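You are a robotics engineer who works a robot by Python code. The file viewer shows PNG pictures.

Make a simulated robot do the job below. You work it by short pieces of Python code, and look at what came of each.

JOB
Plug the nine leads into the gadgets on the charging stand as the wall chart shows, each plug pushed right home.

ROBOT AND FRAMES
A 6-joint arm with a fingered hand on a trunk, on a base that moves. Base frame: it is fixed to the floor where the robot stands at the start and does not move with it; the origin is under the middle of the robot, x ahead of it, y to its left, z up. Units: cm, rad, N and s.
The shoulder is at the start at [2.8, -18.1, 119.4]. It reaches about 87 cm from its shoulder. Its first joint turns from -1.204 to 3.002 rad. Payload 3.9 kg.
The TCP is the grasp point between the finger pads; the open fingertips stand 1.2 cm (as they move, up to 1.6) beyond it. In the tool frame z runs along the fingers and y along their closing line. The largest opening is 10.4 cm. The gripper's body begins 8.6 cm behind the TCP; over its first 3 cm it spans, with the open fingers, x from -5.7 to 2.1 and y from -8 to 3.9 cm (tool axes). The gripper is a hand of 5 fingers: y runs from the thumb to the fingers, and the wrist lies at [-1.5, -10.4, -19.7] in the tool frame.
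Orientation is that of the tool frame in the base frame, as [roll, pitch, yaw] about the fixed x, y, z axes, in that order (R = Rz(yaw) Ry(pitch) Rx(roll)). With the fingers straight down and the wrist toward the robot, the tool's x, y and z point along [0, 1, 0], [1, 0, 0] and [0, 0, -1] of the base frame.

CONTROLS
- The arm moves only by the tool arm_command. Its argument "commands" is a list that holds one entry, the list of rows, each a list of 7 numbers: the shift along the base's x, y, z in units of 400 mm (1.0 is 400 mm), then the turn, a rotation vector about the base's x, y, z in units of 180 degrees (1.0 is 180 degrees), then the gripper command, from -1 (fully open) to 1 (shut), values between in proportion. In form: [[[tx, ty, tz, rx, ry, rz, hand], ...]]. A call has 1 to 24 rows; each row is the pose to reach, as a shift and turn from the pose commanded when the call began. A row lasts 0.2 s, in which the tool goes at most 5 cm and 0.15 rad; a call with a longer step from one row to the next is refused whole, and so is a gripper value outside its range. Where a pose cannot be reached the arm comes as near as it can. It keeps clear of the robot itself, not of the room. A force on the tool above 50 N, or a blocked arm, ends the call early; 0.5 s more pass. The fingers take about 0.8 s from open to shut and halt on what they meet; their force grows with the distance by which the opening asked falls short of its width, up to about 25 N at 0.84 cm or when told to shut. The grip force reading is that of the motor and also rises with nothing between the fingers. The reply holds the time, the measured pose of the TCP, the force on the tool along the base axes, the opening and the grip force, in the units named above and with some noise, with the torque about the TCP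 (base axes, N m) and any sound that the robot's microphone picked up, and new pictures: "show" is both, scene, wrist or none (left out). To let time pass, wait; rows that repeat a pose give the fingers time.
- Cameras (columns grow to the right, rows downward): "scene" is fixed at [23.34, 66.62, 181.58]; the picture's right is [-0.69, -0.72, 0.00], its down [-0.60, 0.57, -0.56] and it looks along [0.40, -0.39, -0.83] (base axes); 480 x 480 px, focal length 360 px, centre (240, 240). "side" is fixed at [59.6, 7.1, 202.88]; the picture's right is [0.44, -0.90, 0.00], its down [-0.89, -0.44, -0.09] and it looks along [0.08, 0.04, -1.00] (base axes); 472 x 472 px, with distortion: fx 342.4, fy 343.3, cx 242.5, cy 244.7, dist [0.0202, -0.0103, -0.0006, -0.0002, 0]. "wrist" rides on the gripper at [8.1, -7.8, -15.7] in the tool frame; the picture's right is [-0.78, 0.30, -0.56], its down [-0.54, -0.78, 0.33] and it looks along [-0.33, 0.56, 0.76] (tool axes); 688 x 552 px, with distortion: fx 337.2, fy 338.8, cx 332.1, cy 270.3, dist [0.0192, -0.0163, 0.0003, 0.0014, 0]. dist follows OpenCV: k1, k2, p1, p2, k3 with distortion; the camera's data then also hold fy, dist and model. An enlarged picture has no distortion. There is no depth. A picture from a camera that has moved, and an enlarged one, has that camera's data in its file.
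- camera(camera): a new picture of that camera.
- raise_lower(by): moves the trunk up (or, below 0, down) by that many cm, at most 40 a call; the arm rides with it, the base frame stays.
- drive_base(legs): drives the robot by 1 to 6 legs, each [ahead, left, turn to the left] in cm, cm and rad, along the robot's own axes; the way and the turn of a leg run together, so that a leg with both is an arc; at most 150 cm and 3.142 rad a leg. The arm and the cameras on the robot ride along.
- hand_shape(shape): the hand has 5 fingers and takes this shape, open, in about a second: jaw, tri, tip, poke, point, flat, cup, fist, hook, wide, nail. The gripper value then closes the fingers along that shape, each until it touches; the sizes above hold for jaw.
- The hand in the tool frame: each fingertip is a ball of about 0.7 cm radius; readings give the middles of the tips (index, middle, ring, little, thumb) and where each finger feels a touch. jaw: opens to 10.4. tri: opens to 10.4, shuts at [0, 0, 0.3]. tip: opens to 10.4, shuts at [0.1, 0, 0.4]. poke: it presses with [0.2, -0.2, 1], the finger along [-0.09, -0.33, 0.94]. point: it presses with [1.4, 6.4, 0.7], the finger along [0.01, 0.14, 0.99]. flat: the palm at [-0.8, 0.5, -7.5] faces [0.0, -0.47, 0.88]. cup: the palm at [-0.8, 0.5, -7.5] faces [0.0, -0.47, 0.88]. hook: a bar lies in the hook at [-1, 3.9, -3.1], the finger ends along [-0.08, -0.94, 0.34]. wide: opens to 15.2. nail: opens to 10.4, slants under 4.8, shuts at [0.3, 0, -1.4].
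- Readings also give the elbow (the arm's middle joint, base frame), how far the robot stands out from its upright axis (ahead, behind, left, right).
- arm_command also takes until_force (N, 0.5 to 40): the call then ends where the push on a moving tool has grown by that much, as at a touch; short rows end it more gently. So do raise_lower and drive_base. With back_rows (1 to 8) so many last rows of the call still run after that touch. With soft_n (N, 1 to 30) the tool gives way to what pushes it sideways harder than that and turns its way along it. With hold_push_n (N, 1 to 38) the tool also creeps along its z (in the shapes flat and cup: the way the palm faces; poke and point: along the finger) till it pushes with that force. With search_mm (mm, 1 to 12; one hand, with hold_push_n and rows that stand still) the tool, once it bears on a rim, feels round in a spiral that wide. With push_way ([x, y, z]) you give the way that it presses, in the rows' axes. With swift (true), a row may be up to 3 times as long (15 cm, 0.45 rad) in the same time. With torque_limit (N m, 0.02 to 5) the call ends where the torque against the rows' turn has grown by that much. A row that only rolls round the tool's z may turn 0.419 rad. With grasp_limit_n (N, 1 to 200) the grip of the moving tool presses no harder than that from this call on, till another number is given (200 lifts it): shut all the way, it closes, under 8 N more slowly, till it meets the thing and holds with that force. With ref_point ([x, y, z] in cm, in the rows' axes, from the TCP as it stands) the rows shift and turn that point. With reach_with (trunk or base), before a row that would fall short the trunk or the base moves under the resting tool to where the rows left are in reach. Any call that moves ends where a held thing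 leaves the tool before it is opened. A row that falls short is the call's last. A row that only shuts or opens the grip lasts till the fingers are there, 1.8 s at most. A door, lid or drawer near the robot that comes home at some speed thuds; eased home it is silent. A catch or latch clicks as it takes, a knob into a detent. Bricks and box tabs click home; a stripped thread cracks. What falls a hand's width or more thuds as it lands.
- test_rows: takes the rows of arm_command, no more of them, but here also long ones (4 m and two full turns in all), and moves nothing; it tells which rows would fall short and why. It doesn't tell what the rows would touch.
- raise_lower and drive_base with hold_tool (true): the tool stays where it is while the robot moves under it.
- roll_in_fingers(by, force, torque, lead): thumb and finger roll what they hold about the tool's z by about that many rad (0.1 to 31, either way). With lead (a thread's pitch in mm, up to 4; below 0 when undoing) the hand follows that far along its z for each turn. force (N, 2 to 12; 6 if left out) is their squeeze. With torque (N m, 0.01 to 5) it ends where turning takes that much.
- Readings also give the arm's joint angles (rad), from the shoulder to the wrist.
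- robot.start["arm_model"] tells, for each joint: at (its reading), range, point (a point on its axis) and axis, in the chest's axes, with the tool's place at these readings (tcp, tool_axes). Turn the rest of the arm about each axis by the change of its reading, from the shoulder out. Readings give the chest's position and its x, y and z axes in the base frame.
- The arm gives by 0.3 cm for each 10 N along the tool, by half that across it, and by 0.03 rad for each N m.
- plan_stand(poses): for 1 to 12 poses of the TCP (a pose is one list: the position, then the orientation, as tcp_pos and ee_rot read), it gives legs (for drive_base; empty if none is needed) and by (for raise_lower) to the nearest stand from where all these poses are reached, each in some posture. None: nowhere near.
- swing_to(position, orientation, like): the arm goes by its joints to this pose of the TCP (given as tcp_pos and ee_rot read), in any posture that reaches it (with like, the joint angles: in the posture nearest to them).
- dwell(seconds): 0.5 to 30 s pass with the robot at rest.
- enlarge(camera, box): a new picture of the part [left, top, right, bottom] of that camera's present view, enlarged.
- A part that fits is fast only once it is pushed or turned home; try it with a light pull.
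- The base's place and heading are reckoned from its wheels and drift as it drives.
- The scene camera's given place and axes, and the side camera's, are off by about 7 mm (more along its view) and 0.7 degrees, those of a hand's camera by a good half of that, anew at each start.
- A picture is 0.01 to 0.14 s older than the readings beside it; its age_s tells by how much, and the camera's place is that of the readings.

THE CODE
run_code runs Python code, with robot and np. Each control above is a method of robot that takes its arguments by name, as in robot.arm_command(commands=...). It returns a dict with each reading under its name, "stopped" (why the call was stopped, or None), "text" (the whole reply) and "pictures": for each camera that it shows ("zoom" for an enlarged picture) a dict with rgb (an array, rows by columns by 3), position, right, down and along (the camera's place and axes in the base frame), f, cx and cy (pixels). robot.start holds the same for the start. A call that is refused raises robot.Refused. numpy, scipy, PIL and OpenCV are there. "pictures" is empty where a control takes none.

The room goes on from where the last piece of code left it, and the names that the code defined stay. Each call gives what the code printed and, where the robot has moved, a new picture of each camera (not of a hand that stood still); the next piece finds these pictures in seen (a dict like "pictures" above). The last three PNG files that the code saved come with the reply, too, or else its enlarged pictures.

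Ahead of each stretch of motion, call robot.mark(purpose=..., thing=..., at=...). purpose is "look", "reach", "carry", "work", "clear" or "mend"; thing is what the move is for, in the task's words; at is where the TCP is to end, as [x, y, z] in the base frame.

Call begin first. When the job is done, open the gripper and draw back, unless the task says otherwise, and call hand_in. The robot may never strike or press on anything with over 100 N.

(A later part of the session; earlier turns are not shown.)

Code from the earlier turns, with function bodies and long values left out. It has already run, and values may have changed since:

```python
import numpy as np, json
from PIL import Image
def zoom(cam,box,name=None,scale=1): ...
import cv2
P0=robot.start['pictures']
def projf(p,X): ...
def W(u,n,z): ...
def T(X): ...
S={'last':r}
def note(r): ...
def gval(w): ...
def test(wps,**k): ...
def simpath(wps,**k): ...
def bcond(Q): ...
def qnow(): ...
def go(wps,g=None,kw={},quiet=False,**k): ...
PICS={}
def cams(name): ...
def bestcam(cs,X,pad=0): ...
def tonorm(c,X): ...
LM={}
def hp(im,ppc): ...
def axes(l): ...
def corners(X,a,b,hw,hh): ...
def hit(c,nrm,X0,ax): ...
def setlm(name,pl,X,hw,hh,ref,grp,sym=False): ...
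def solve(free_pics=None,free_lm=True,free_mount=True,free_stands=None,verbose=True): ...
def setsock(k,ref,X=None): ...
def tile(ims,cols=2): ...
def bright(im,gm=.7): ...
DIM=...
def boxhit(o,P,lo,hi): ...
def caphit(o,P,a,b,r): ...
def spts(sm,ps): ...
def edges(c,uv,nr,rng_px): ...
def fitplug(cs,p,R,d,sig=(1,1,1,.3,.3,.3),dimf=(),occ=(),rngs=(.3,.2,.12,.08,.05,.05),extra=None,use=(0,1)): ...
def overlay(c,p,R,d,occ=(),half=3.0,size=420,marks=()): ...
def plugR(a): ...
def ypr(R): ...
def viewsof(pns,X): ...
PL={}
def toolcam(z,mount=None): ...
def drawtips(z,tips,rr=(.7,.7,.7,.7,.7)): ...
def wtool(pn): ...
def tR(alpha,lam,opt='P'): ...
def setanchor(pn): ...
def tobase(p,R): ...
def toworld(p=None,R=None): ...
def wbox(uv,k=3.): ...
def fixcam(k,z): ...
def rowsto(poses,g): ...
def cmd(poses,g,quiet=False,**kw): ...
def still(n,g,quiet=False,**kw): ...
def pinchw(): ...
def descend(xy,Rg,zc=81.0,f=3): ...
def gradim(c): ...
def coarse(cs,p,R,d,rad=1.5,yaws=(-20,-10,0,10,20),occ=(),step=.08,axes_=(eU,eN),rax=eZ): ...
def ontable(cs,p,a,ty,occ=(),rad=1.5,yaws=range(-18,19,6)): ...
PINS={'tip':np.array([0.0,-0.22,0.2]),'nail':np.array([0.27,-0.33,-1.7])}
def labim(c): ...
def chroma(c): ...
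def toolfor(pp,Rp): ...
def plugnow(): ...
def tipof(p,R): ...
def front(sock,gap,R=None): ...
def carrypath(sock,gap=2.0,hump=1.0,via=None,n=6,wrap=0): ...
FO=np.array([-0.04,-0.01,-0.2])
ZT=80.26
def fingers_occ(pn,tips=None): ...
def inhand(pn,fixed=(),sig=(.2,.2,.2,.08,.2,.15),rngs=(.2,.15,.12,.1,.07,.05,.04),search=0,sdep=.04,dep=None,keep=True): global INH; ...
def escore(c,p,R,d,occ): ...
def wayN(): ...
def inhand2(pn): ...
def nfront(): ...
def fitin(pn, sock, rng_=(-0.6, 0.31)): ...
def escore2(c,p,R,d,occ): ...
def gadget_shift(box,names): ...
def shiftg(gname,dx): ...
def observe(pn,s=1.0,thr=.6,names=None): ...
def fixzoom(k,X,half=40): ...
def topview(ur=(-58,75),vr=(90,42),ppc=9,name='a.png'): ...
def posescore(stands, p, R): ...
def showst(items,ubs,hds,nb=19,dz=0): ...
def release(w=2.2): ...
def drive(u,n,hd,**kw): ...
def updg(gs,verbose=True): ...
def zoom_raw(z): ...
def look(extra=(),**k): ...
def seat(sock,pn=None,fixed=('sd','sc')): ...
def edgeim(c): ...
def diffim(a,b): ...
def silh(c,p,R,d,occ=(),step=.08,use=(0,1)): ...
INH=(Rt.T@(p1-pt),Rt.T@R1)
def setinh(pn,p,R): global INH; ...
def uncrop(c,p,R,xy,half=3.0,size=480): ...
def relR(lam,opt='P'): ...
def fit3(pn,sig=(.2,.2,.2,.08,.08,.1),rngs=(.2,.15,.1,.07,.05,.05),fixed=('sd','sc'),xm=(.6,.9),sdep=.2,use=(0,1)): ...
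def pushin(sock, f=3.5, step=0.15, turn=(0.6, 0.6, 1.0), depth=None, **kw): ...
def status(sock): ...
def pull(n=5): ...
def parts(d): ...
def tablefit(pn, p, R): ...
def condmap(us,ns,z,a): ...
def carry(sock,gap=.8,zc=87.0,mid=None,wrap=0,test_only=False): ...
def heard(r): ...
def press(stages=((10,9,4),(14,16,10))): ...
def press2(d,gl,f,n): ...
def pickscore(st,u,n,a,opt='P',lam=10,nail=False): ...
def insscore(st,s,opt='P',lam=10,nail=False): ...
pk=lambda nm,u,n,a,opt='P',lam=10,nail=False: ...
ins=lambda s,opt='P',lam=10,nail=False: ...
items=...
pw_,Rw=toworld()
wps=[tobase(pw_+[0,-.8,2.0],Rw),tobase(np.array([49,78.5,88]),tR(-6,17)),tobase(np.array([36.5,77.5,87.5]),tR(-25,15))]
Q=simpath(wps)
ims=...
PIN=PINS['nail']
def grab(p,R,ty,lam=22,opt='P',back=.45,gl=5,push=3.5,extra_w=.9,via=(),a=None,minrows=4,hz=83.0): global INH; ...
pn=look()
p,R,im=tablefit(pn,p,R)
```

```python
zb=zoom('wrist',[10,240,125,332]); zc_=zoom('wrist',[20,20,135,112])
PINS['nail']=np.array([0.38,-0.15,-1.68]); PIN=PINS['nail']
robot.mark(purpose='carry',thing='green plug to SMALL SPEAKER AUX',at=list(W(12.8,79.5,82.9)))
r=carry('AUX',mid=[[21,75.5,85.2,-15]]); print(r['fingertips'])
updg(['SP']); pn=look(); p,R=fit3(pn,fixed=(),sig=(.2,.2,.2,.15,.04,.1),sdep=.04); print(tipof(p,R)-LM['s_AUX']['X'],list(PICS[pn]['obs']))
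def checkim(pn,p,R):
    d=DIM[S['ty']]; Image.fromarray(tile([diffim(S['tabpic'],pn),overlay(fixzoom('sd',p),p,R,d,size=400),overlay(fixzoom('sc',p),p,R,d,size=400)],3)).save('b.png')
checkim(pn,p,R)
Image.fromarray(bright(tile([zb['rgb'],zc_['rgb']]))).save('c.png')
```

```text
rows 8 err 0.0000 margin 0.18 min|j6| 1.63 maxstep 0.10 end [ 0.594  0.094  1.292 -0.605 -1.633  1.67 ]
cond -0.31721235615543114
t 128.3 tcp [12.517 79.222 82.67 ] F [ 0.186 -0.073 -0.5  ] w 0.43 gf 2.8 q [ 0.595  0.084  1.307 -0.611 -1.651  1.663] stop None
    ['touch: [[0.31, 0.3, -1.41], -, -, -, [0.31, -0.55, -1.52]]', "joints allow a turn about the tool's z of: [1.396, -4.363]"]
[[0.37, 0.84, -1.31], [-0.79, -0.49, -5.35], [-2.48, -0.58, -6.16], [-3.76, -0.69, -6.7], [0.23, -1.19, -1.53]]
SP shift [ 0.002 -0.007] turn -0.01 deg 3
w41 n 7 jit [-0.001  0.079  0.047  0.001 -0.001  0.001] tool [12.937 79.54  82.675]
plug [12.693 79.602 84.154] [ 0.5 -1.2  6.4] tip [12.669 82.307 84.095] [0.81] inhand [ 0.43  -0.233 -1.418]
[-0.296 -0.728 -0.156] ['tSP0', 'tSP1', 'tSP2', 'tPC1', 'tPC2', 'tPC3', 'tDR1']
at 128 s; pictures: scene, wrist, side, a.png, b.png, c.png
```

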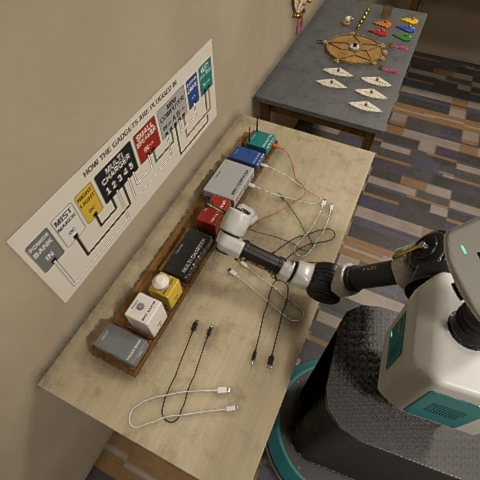

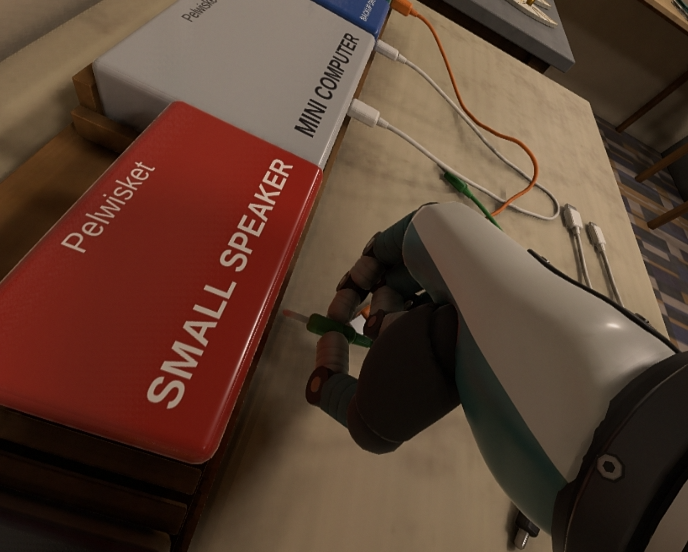

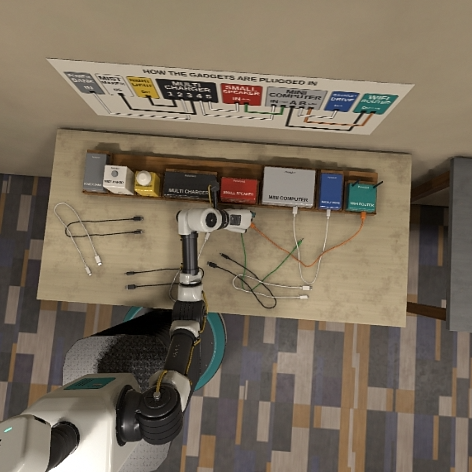

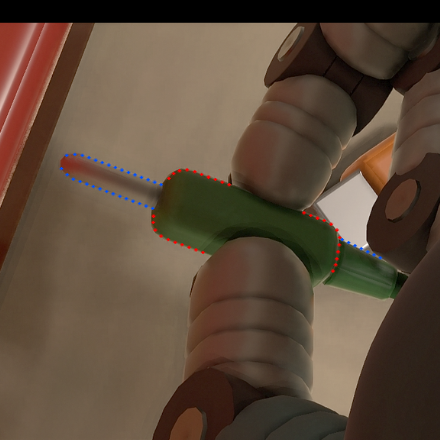

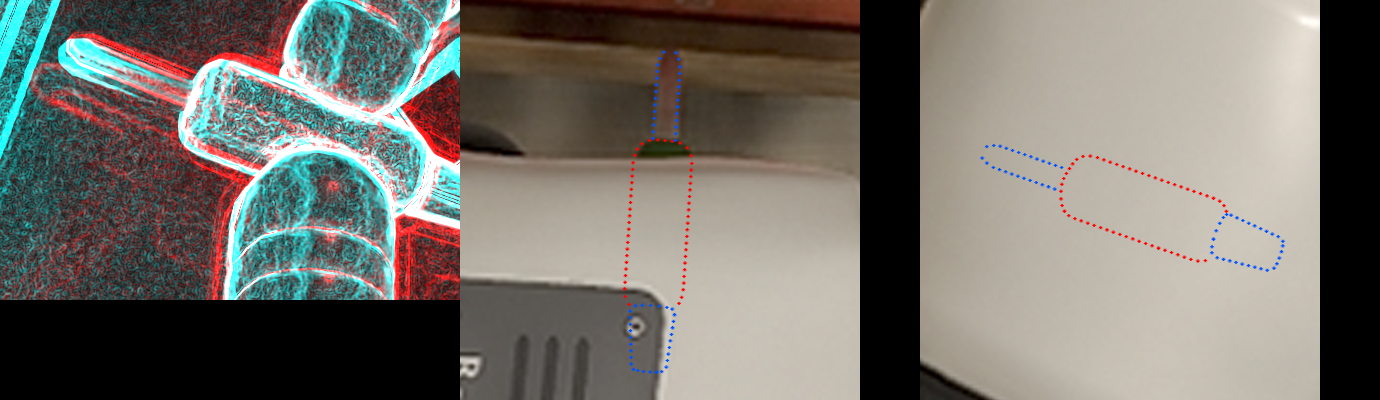

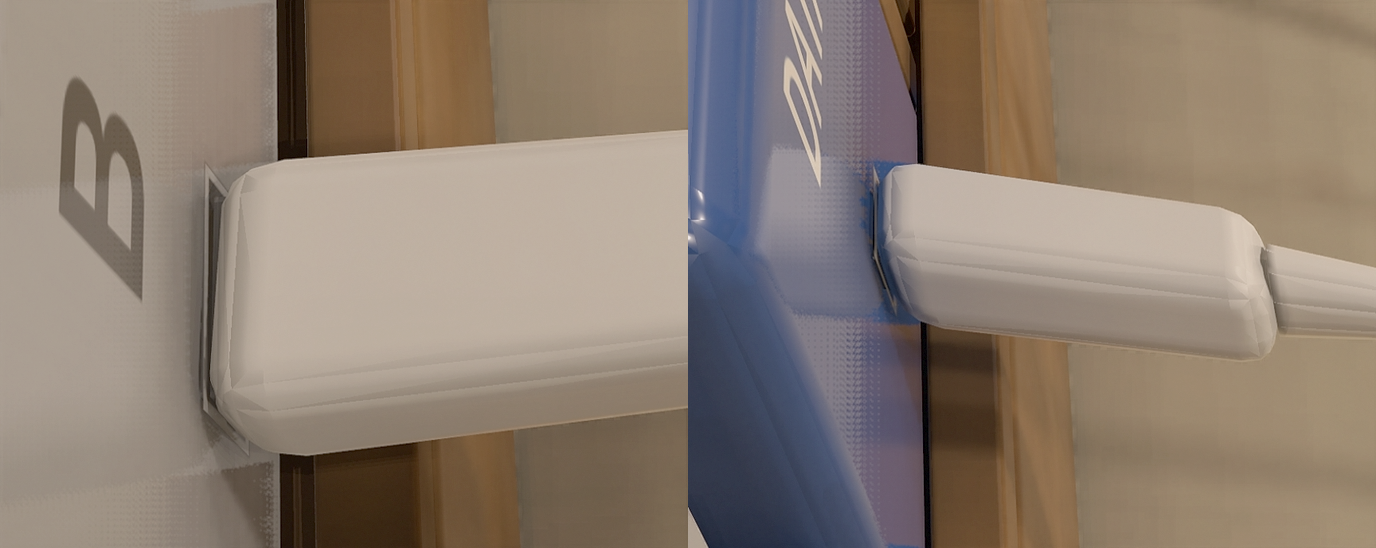

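```python
p,R=fit3(pn,fixed=('sd',),xm=(1.3,),sig=(.15,.15,.15,.15,.04,.08),sdep=.05,rngs=(.1,.07,.05)); print(tipof(p,R)-LM['s_AUX']['X'])
robot.mark(purpose='work',thing='green plug into SMALL SPEAKER AUX',at=list(W(12.8,81.5,82.85)))
r=pushin('AUX',turn=(0,.7,1),grasp_limit_n=6); print(r['fingertips']); p,R=status('AUX')
```

```text
plug [12.688 79.612 84.166] [ 0.1 -2.1  7.6] tip [12.681 82.315 84.069] [0.81, 0.76] inhand [ 0.442 -0.239 -1.427]
[-0.283 -0.72  -0.182]
t 132.1 tcp [12.936 81.56  82.75 ] F [-0.098 -3.826  0.   ] w 0.48 gf 5.7 q [ 0.653  0.093  1.206 -0.604 -1.588  1.7  ] stop None
    ['touch: [[0.11, 0.21, -1.09], -, -, -, [0.17, -0.7, -1.07]]', "joints allow a turn about the tool's z of: [1.222, -3.665]"]
tip-socket [ 0.15   1.574 -0.024] home at 1.43
[[0.41, 0.67, -1.33], [-0.94, -0.3, -5.68], [-2.49, -0.47, -6.28], [-3.66, -0.59, -6.92], [0.39, -1.22, -1.55]]
SP shift [0.012 0.051] turn 0.30 deg 3
w42 n 9 jit [ 0.047 -0.021 -0.051  0.     0.001  0.001] tool [13.412 81.871 82.779]
fit 4.71 [13.153 81.245 84.103] [ 1.4 -1.8  7.5] tip-socket [ 0.096  0.845 -0.232] depth by centre 0.85 of 1.43 [0.88] inhand [-0.232 -0.213 -1.453]
at 132 s; pictures: scene, wrist, side, a.png
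```

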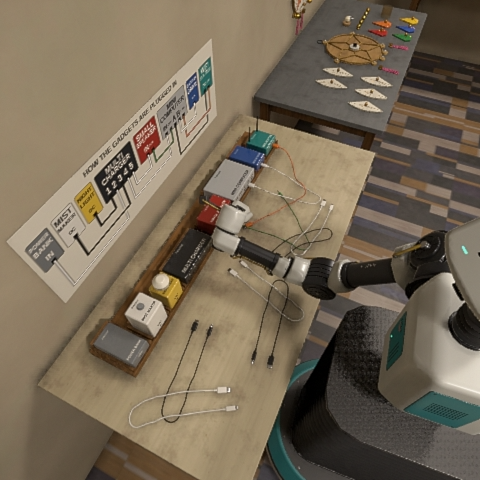

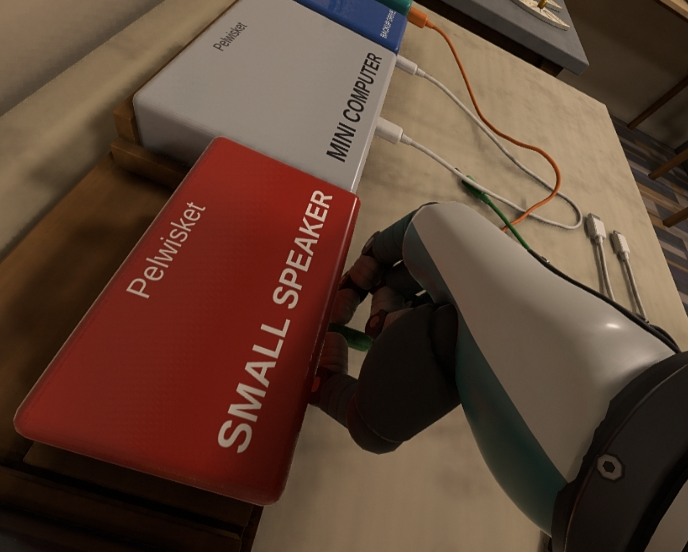

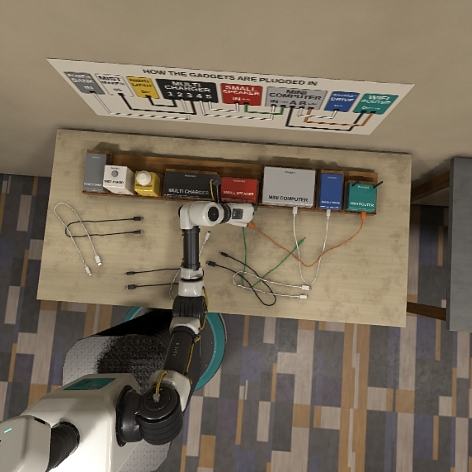

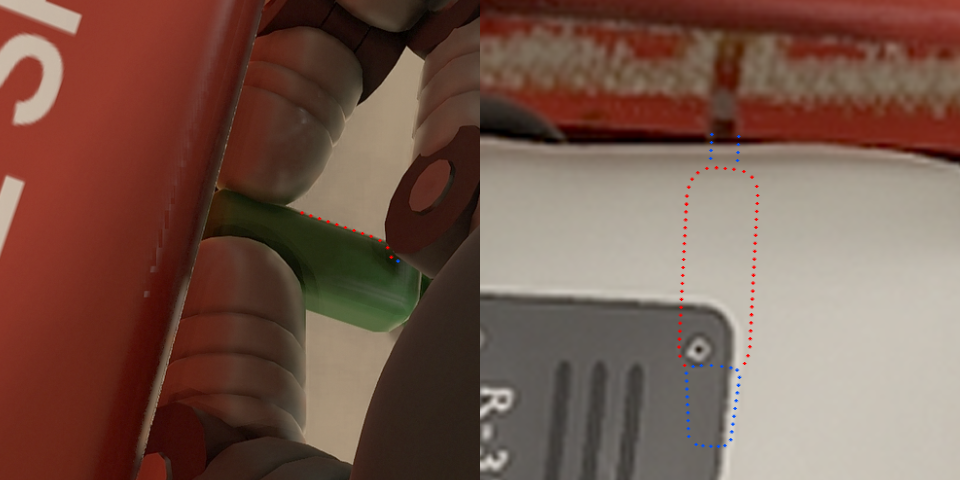

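```python
p,R,im=fitin(pn:=S['pic'],'AUX',(-.75,.1)); setinh(pn,p,R)
Image.fromarray(tile([im,bright(zoom('wrist',[300,280,415,372])['rgb'],.55)])).save('a.png')
```

```text
fit 5.26 [13.153 81.212 84.097] [ 1.6 -2.3  7.5] tip-socket [ 0.084  0.811 -0.26 ] depth by centre 0.81 of 1.43 [0.94] inhand [-0.265 -0.212 -1.457]
at 132 s; pictures: a.png
```

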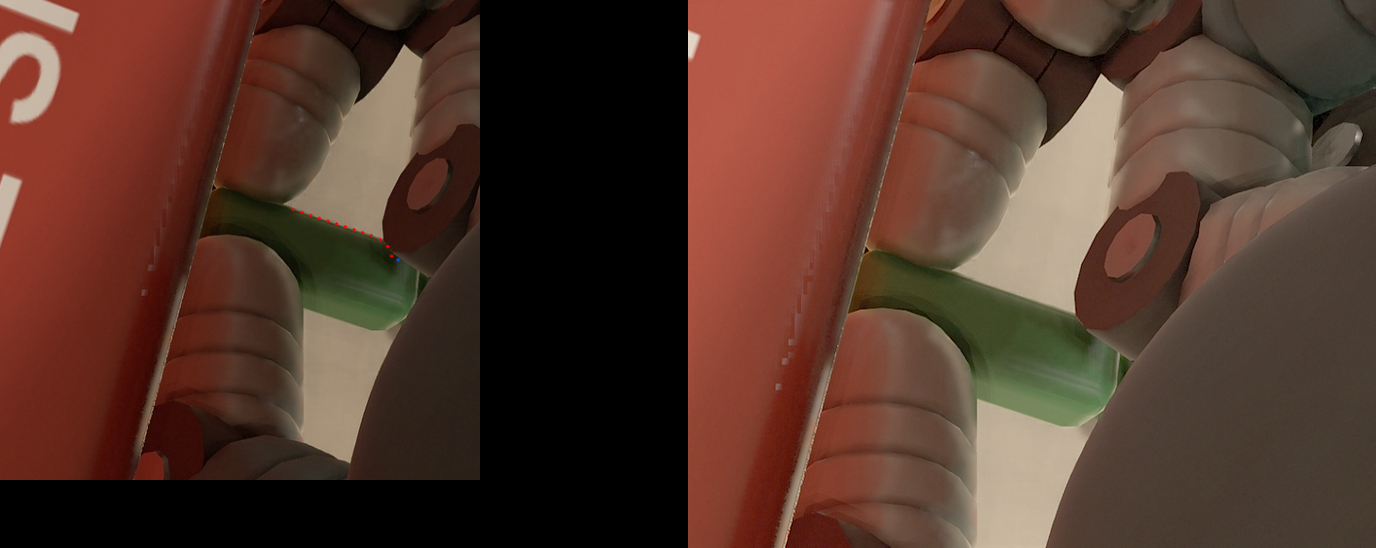

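```python
def fingers_occ(pn,tips=None):
    pt,Rt=wtool(pn); rd=PICS[pn]['rd']; tips=np.array(tips or rd['fingertips'])
    i,t=tips[0]+FO,tips[4]+FO; w=lambda x: pt+Rt@np.array(x); mid=(w([-1.15,1.6,-3.4]),w([-1.0,0,-5.5]),.85)
    if rd['shape']=='nail': return [(w(i),w(i+[.1,1.6,-1.]),.72),(w(t),w(t+[.1,-2.2,-1.1]),.88),(w([-.3,-3.3,-5]),w([-.3,-3.3,-8]),1.5),mid]
    return [(w(i),w(i+[.1,.7,-1.8]),.72),(w(t),w(t+[.2,-.8,-1.8]),.88),(w(t+[.2,-.8,-1.8]),w(t+[.4,-2,-4.5]),1.1),(w([-.3,-3.3,-5]),w([-.3,-3.3,-8]),1.5),mid]
p,R,im=fitin(pn,'AUX',(-.45,.1)); setinh(pn,p,R)
def regrip(sock,depth,back=.6,w_open=None,gl=8,du=0):
    d=DIM[S['ty']]; X=LM['s_'+sock]['X']; tgt=X+[du,depth-d['ml']-d['L']/2-back,0]; pw_,Rw=toworld(); dl=tgt-(pw_+Rw@PIN); print('regrip by',dl)
    gv=gval(w_open or d['w']+.5); still(1,gv,quiet=True)
    cmd([tobase(pw_+dl*k,Rw) for k in (.5,1)],gv,quiet=True)
    r=still(1,1.0,grasp_limit_n=gl,quiet=True); print(r['fingertips'][0],r['fingertips'][4],r['gripper_width'],r['finger_force'],T(r['ft_force']))
    global INH
    pt,Rt=toworld(); INH=(Rt.T@(tgt+[0,back,0]-pt),Rt.T@plugR(0)); return r
robot.mark(purpose='mend',thing='green plug half in AUX, new grip at its rear',at=list(W(12.8,80.1,82.5)))
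r=regrip('AUX',.55,du=.05)
p,R=status('AUX')
```

```text
fit 4.04 [13.213 80.855 84.01 ] [ 1.1 -1.6  7.1] tip-socket [ 0.171  0.456 -0.318] depth by centre 0.46 of 1.43 [0.66] inhand [-0.629 -0.133 -1.474]
regrip by [-0.199 -1.415 -0.245]
[0.44, 0.85, -1.37] [0.3, -1.16, -1.57] 0.57 8.5 [-0.068 -0.725  0.9  ]
SP shift [0.012 0.05 ] turn 0.31 deg 3
w43 n 8 jit [ 0.02   0.038 -0.021  0.001 -0.     0.001] tool [13.329 80.424 82.442]
fit 4.58 [13.141 80.876 84.158] [2.8 1.5 1.7] tip-socket [ 0.019  0.475 -0.022] depth by centre 0.48 of 1.43 [0.78] inhand [ 0.915 -0.197 -1.52 ]
at 136 s; pictures: scene, wrist, side, a.png
```

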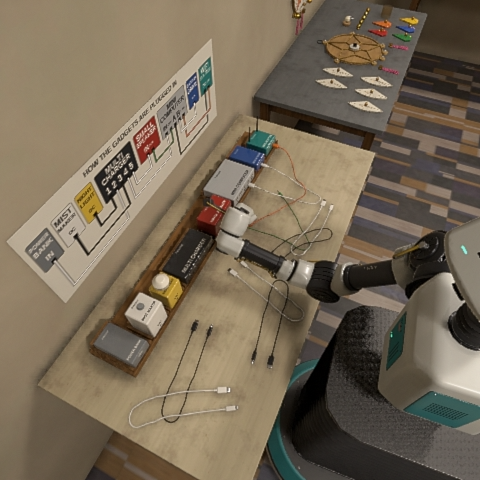

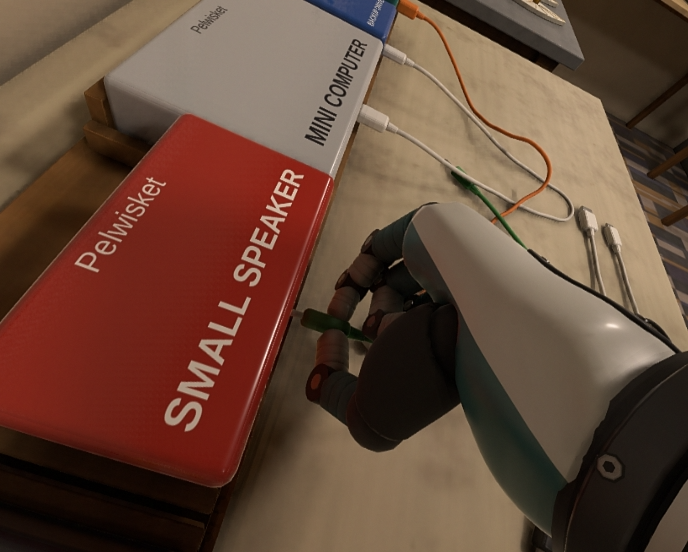

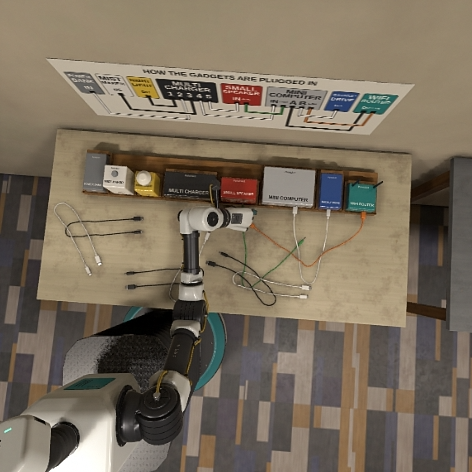

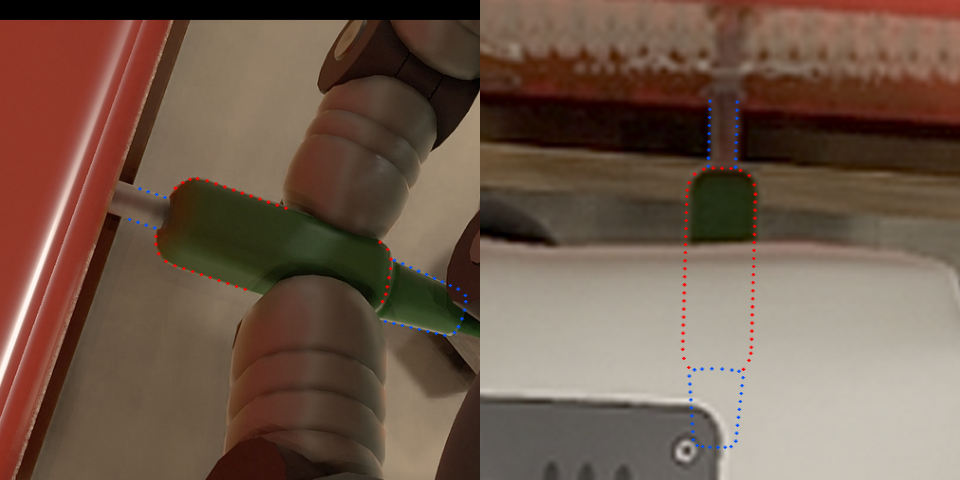

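```python
robot.mark(purpose='work',thing='green plug into SMALL SPEAKER AUX',at=list(W(12.8,81.3,82.5)))
r=press2((-.17,.06),16,14,10); p,R=status('AUX')
```

```text
t 138.1 tcp [12.683 80.939 82.41 ] F [ -2.478 -10.197   0.4  ] mean [ 1.097 -9.07   0.44 ] gf 15.9 tips [0.44, 0.85, -1.37] [0.17, -0.94, -1.65] [] None
SP shift [-0.018  0.094] turn 0.00 deg 3
w44 n 9 jit [ 0.028  0.067  0.012  0.001 -0.001  0.001] tool [13.135 81.307 82.434]
fit 4.27 [13.067 81.34  84.037] [2.4 3.7 2.8] tip-socket [ 0.011  0.902 -0.037] depth by centre 0.91 of 1.43 [0.92] inhand [ 0.487 -0.056 -1.528]
at 138 s; pictures: scene, wrist, side, a.png
```

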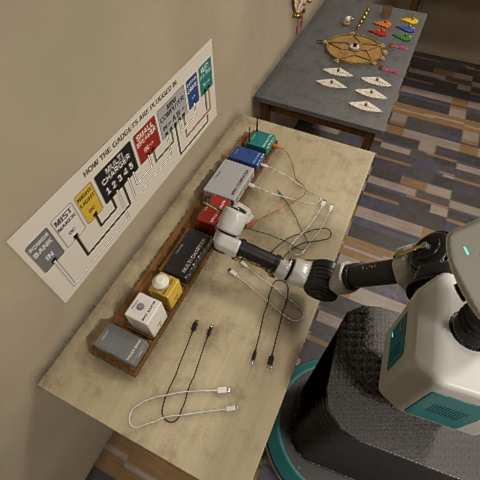

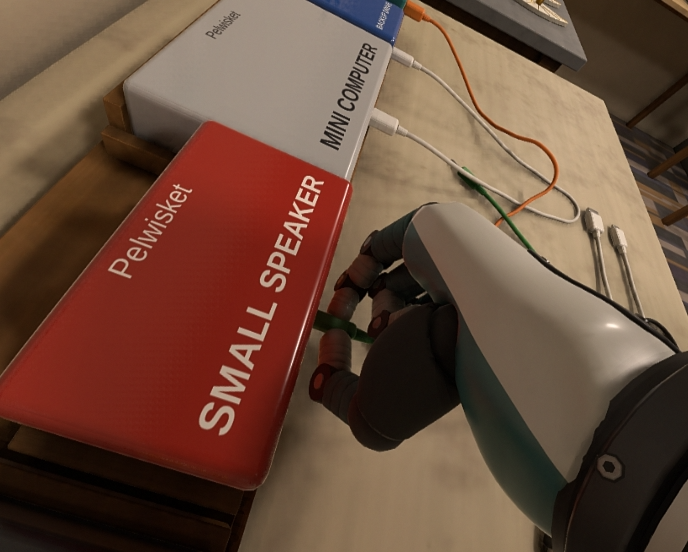

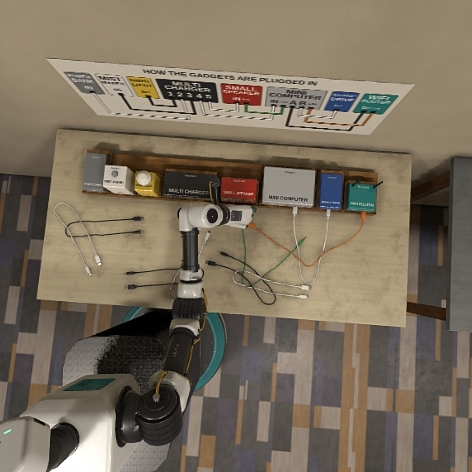

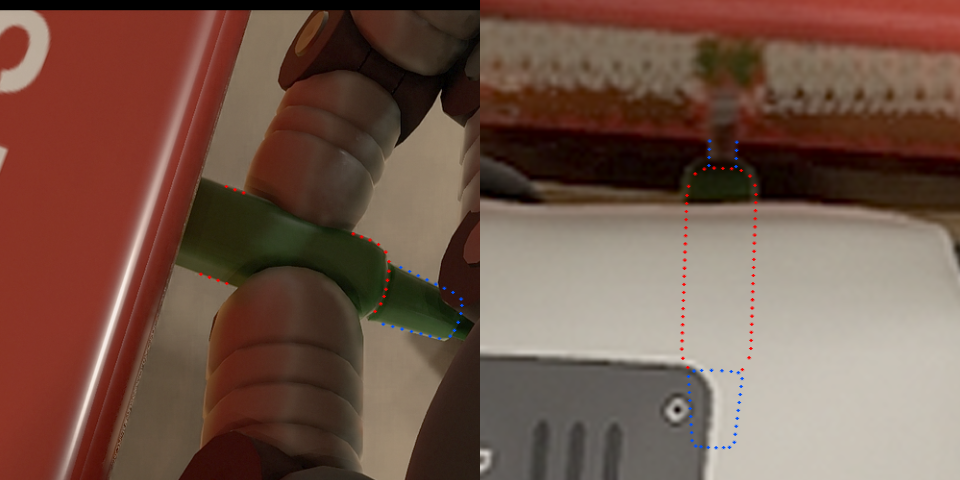

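```python
r=press2((-.08,.1),22,18,10); p,R=status('AUX')
```

```text
t 140.2 tcp [12.715 81.625 82.59 ] F [ -1.188 -17.893  -0.2  ] mean [ -0.524 -13.193  -0.11 ] gf 21.5 tips [0.44, 0.85, -1.37] [0.17, -0.94, -1.65] ['heard: snap'] None
SP shift [-0.019  0.094] turn -0.01 deg 3
w45 n 9 jit [ 0.039  0.045 -0.007  0.     0.002  0.   ] tool [13.075 81.899 82.514]
fit 4.27 [13.036 81.768 84.058] [2.2 2.6 3.6] tip-socket [-0.011  1.333 -0.071] depth by centre 1.34 of 1.43 [0.8] inhand [ 0.313 -0.017 -1.518]
at 140 s; pictures: scene, wrist, side, a.png
```

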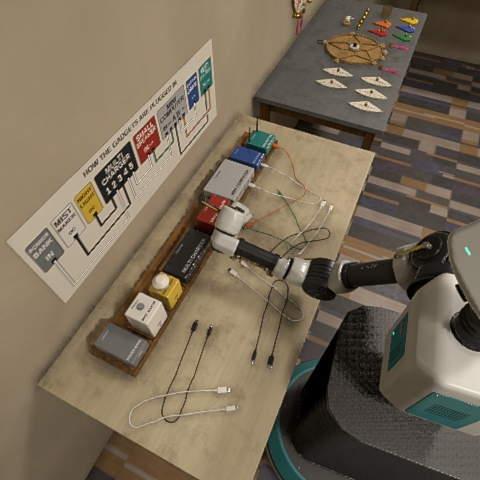

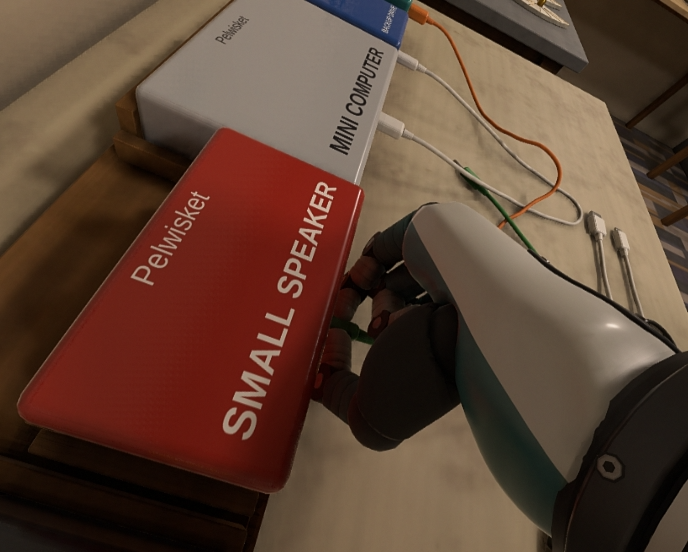

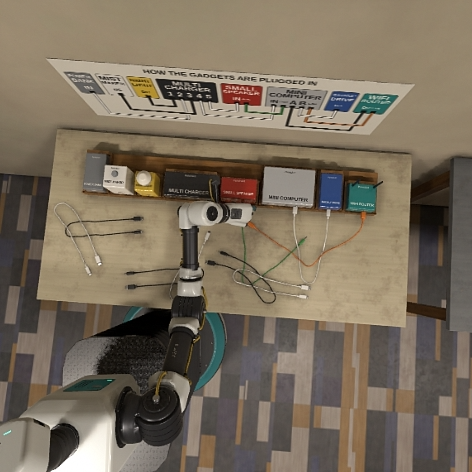

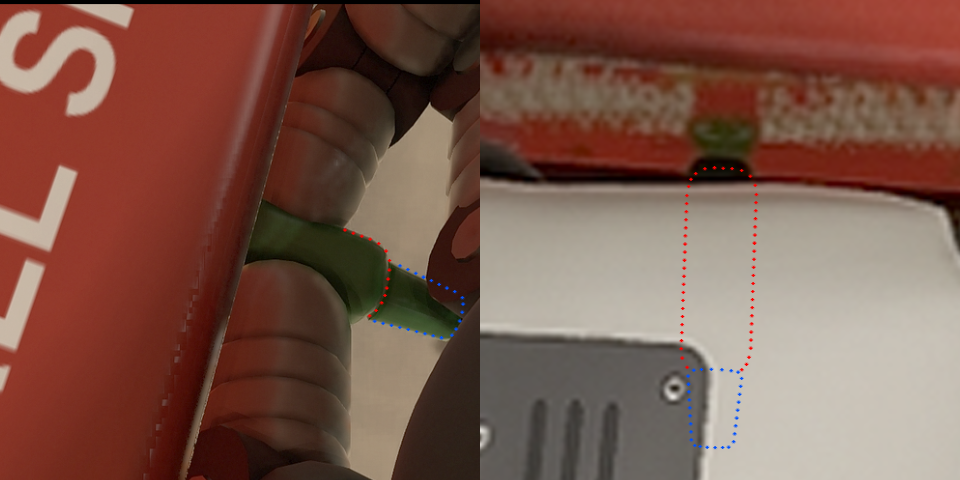

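```python
r=pull(6)
m,im=topview((5,55),(86,46),20,None); Image.fromarray(im).save('b.png')
cs=[fixzoom('sd',[33,69.3,81]),fixzoom('sc',[33,69.3,81])]
p,R,d,inf=ontable(cs,[33,69.3],-35,'G',rad=1.5); print(p,ypr(R),inf['inl']); PL['G2']=(p,R,d)
Image.fromarray(tile([overlay(c,p,R,d,size=450,half=5) for c in cs])).save('a.png')
```

```text
t 141.6 tcp [12.396 80.891 82.6  ] F [0.353 4.478 1.5  ] w 0.36 gf 8.5 q [ 0.627  0.084  1.244 -0.611 -1.6    1.696] stop None
    ['mean force: [-1.73, -1.04, -0.4]', 'touch: [[0.38, 0.3, -1.37], -, -, -, [0.48, -0.57, -1.53]]', "joints allow a turn about the tool's z of: [1.396, -4.014]"]
[34.56  70.711 80.685] [-39.8  -0.7   0.1] [0.42, 0.28]
at 142 s; pictures: scene, wrist, side, b.png, a.png
```

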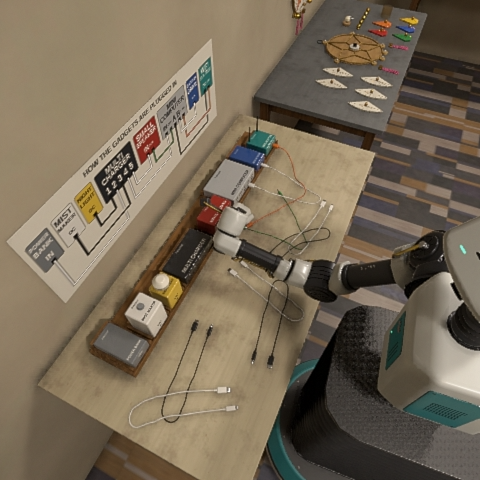

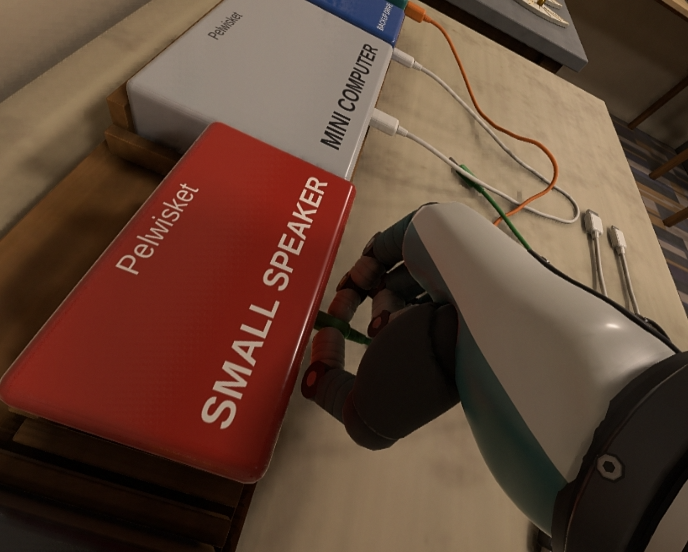

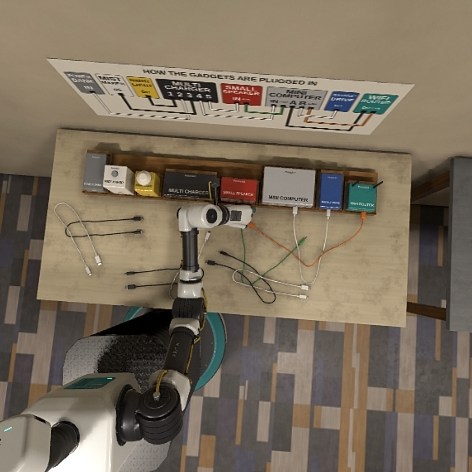

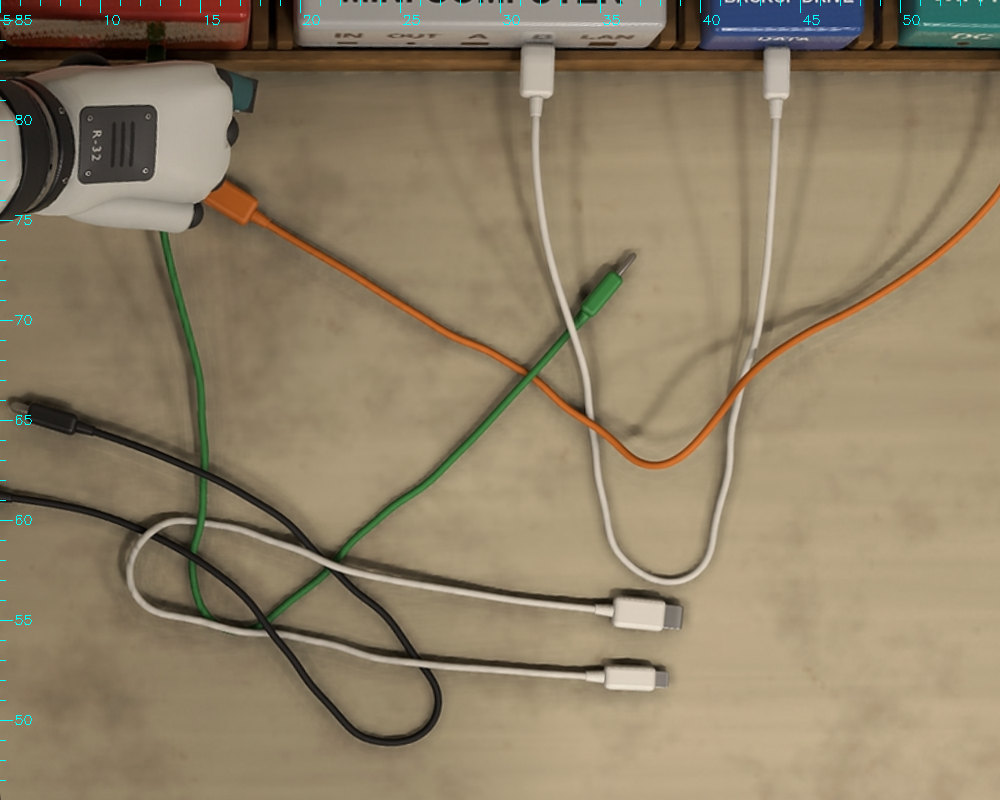

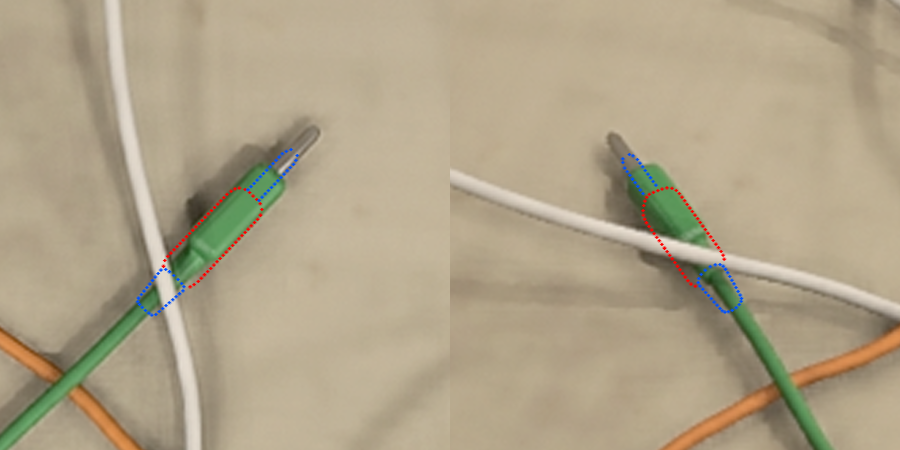

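```python
m,im=topview((-5,62),(45,90),16,'top.png')
```

```text
at 142 s; pictures: top.png
```

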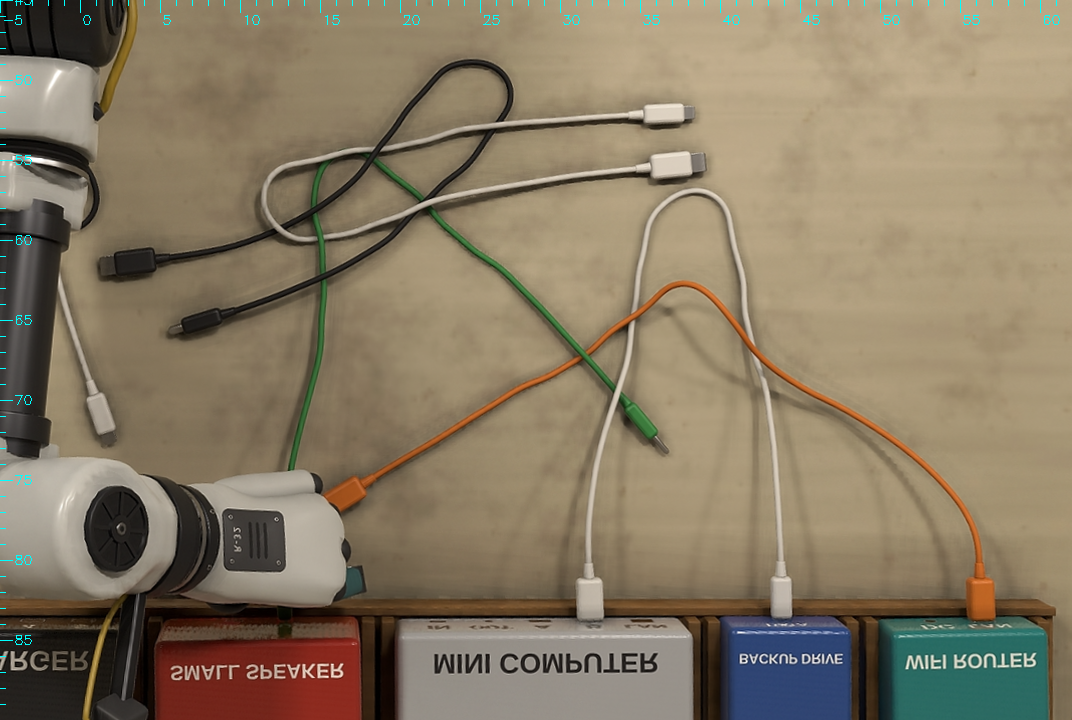

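```python
a=zoom('side',[int(x) for x in np.r_[projf(fixcam('sd',P0['side']),np.array([34,68,ZT]))[0]-28,projf(fixcam('sd',P0['side']),np.array([34,68,ZT]))[0]+28]])
b=zoom('scene',[int(x) for x in np.r_[projf(fixcam('sc',P0['scene']),np.array([34,68,ZT]))[0]-40,projf(fixcam('sc',P0['scene']),np.array([34,68,ZT]))[0]+40]])
Image.fromarray(tile([cv2.resize(a['rgb'],(600,600),interpolation=cv2.INTER_CUBIC),cv2.resize(b['rgb'],(600,600),interpolation=cv2.INTER_CUBIC)],2)).save('a.png')
p,R,d,inf=ontable([m,fixzoom('sc',[35.1,71.3,ZT])],[35.1,71.3],-40,'G',rad=.6); print(p,ypr(R),inf); PL['G2']=(p,R)
Image.fromarray(tile([overlay(c,p,R,d,size=400) for c in [m,fixzoom('sc',p)]],2)).save('b.png')
```

```text
[35.062 71.286 80.653] [-39.6  -1.   -0.1] {'inl': [0.84, 0.59], 'sd': array([0.019, 0.008, 0.029, 0.041, 0.02 , 0.007])}
at 142 s; pictures: a.png, b.png
```

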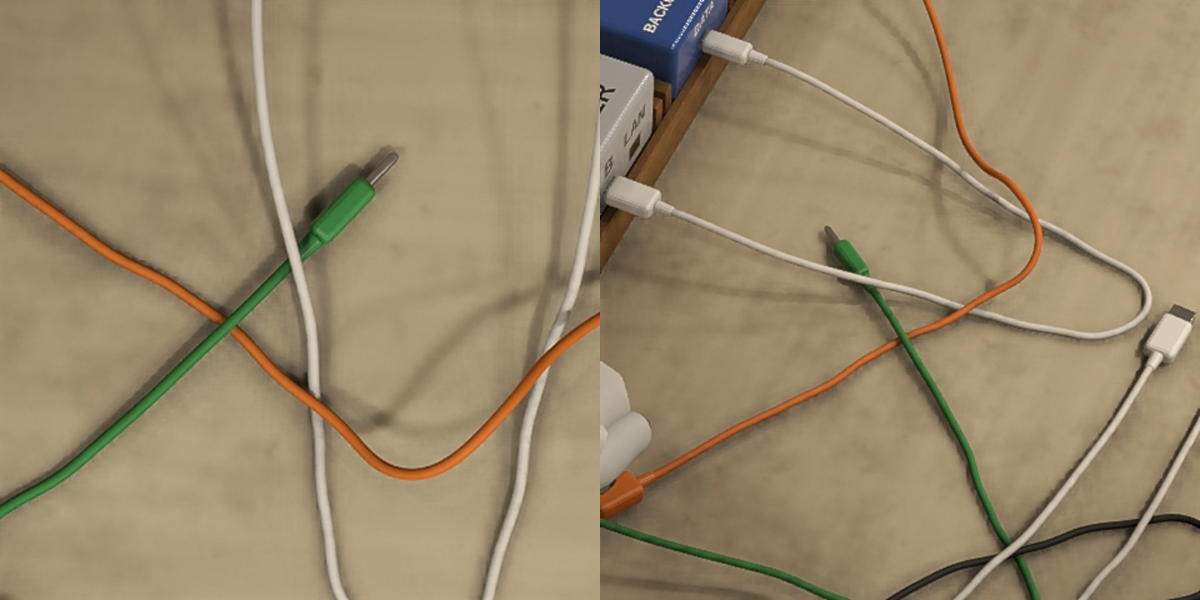

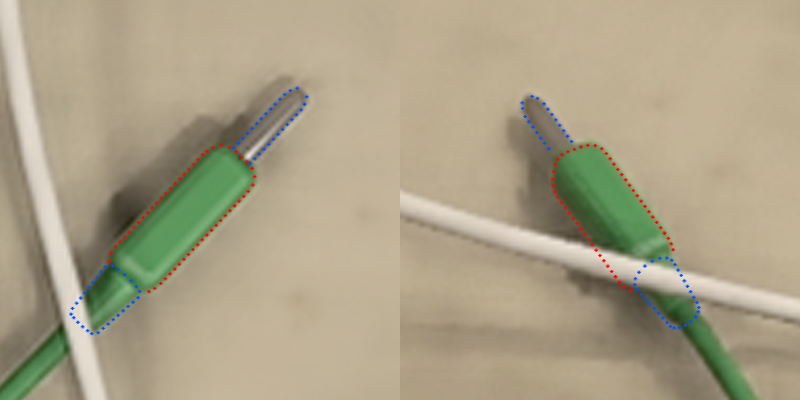

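```python
def hover(p,R,ty,lam=15,opt='P',back=.45,extra_w=.9,via=(),a=None,minrows=4,hz=83.0,gwin=(0,.3),test_only=False):
    a=ypr(R)[0] if a is None else a; Rg=tR(a,lam,opt); x=p-R[:,0]*back
    hov=tobase(np.array([x[0],x[1],hz])-Rg@PIN,Rg); wps=list(via)+[hov]; gv=gval(DIM[ty]['w']+extra_w)
    Q=simpath(wps); print('cond',bcond(Q).max())
    if test_only: print(test(wps)); return
    assert bcond(Q).max()<-.03
    S['ty']=ty; S['opt']=opt; S['gr']=dict(lam=lam,back=back,a=a)
    if abs(gv-S['g'])>.5: minrows=max(minrows,7)
    r=go(wps,gv,minrows=minrows,gwin=gwin,quiet=True); print('w',r['gripper_width'],r['stopped'],'pinch',pinchw()); return r
def close_on(p,R,gl=5,push=3.5,a=None,dy=0):
    global INH
    g=S['gr']; a=g['a'] if a is None else a; Rg=tR(a,g['lam'],S['opt']); x=p-R[:,0]*g['back']+R[:,1]*dy
    r=descend(x,Rg,zc=81.0)
    r=still(4,1.0,grasp_limit_n=gl,hold_push_n=push,push_way=[0,0,-1]); print(r['fingertips'])
    pt,Rt=toworld(); INH=(Rt.T@(p-pt),Rt.T@R); INH[0][1]=np.mean(np.array(r['fingertips'])[[0,4],1])+FO[1]
    return r
def viap(u,n,z,a,lam,opt='P'):
    Rg=tR(a,lam,opt); return tobase(np.array([u,n,z])-Rg@PIN,Rg)
p,R=PL['G2']
pw_,Rw=toworld(); print(pw_,pinchw())
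robot.mark(purpose='clear',thing='green lead plug in speaker AUX',at=list(W(*(pw_+[0,-1,3]))))
release(1.55)
up=tobase(pw_+[0,-.6,2.0],Rw)
robot.mark(purpose='reach',thing='green lead, second plug',at=list(W(35,70.5,82.7)))
hover(p,R,'G',lam=15,back=.35,extra_w=.7,via=[up,viap(22,75.5,88,-15,15),viap(34.6,71.1,86,-40,15)],hz=83.6)
pn=look(extra=[p]); c=cams(pn)[PICS[pn]['pinch']]
p2,R2,d,inf=ontable(viewsof([pn],p),p[:2],ypr(R)[0],'G',occ=fingers_occ(pn),rad=.4,yaws=(-4,0,4)); print(p2,ypr(R2),inf['inl'])
Image.fromarray(tile([overlay(viewsof([pn],p)[0],p2,R2,d,fingers_occ(pn),size=500,half=4)]+seat('AUX'),2)).save('a.png')
```

```text
[12.75  81.167 82.524] [12.58  81.063 84.241]
rows 9 err 0.0001 margin 0.15 min|j6| 1.59 maxstep 0.10 end [ 0.61   0.519  1.065 -0.245 -1.781  2.097]
cond -0.28418683106540593
w 1.59 None pinch [34.717 71.054 83.523]
w46 n 5 jit [-0.08   0.028  0.003  0.001  0.     0.001] tool [35.002 71.074 81.908]
[35.027 71.281 80.712] [-39.   -0.2   3.3] [0.79]
AUX gap 0.17 off [-0.1   -0.032] [-2.6  1.5  0.4] [0.67, 0.65]
at 146 s; pictures: scene, wrist, side, a.png
```

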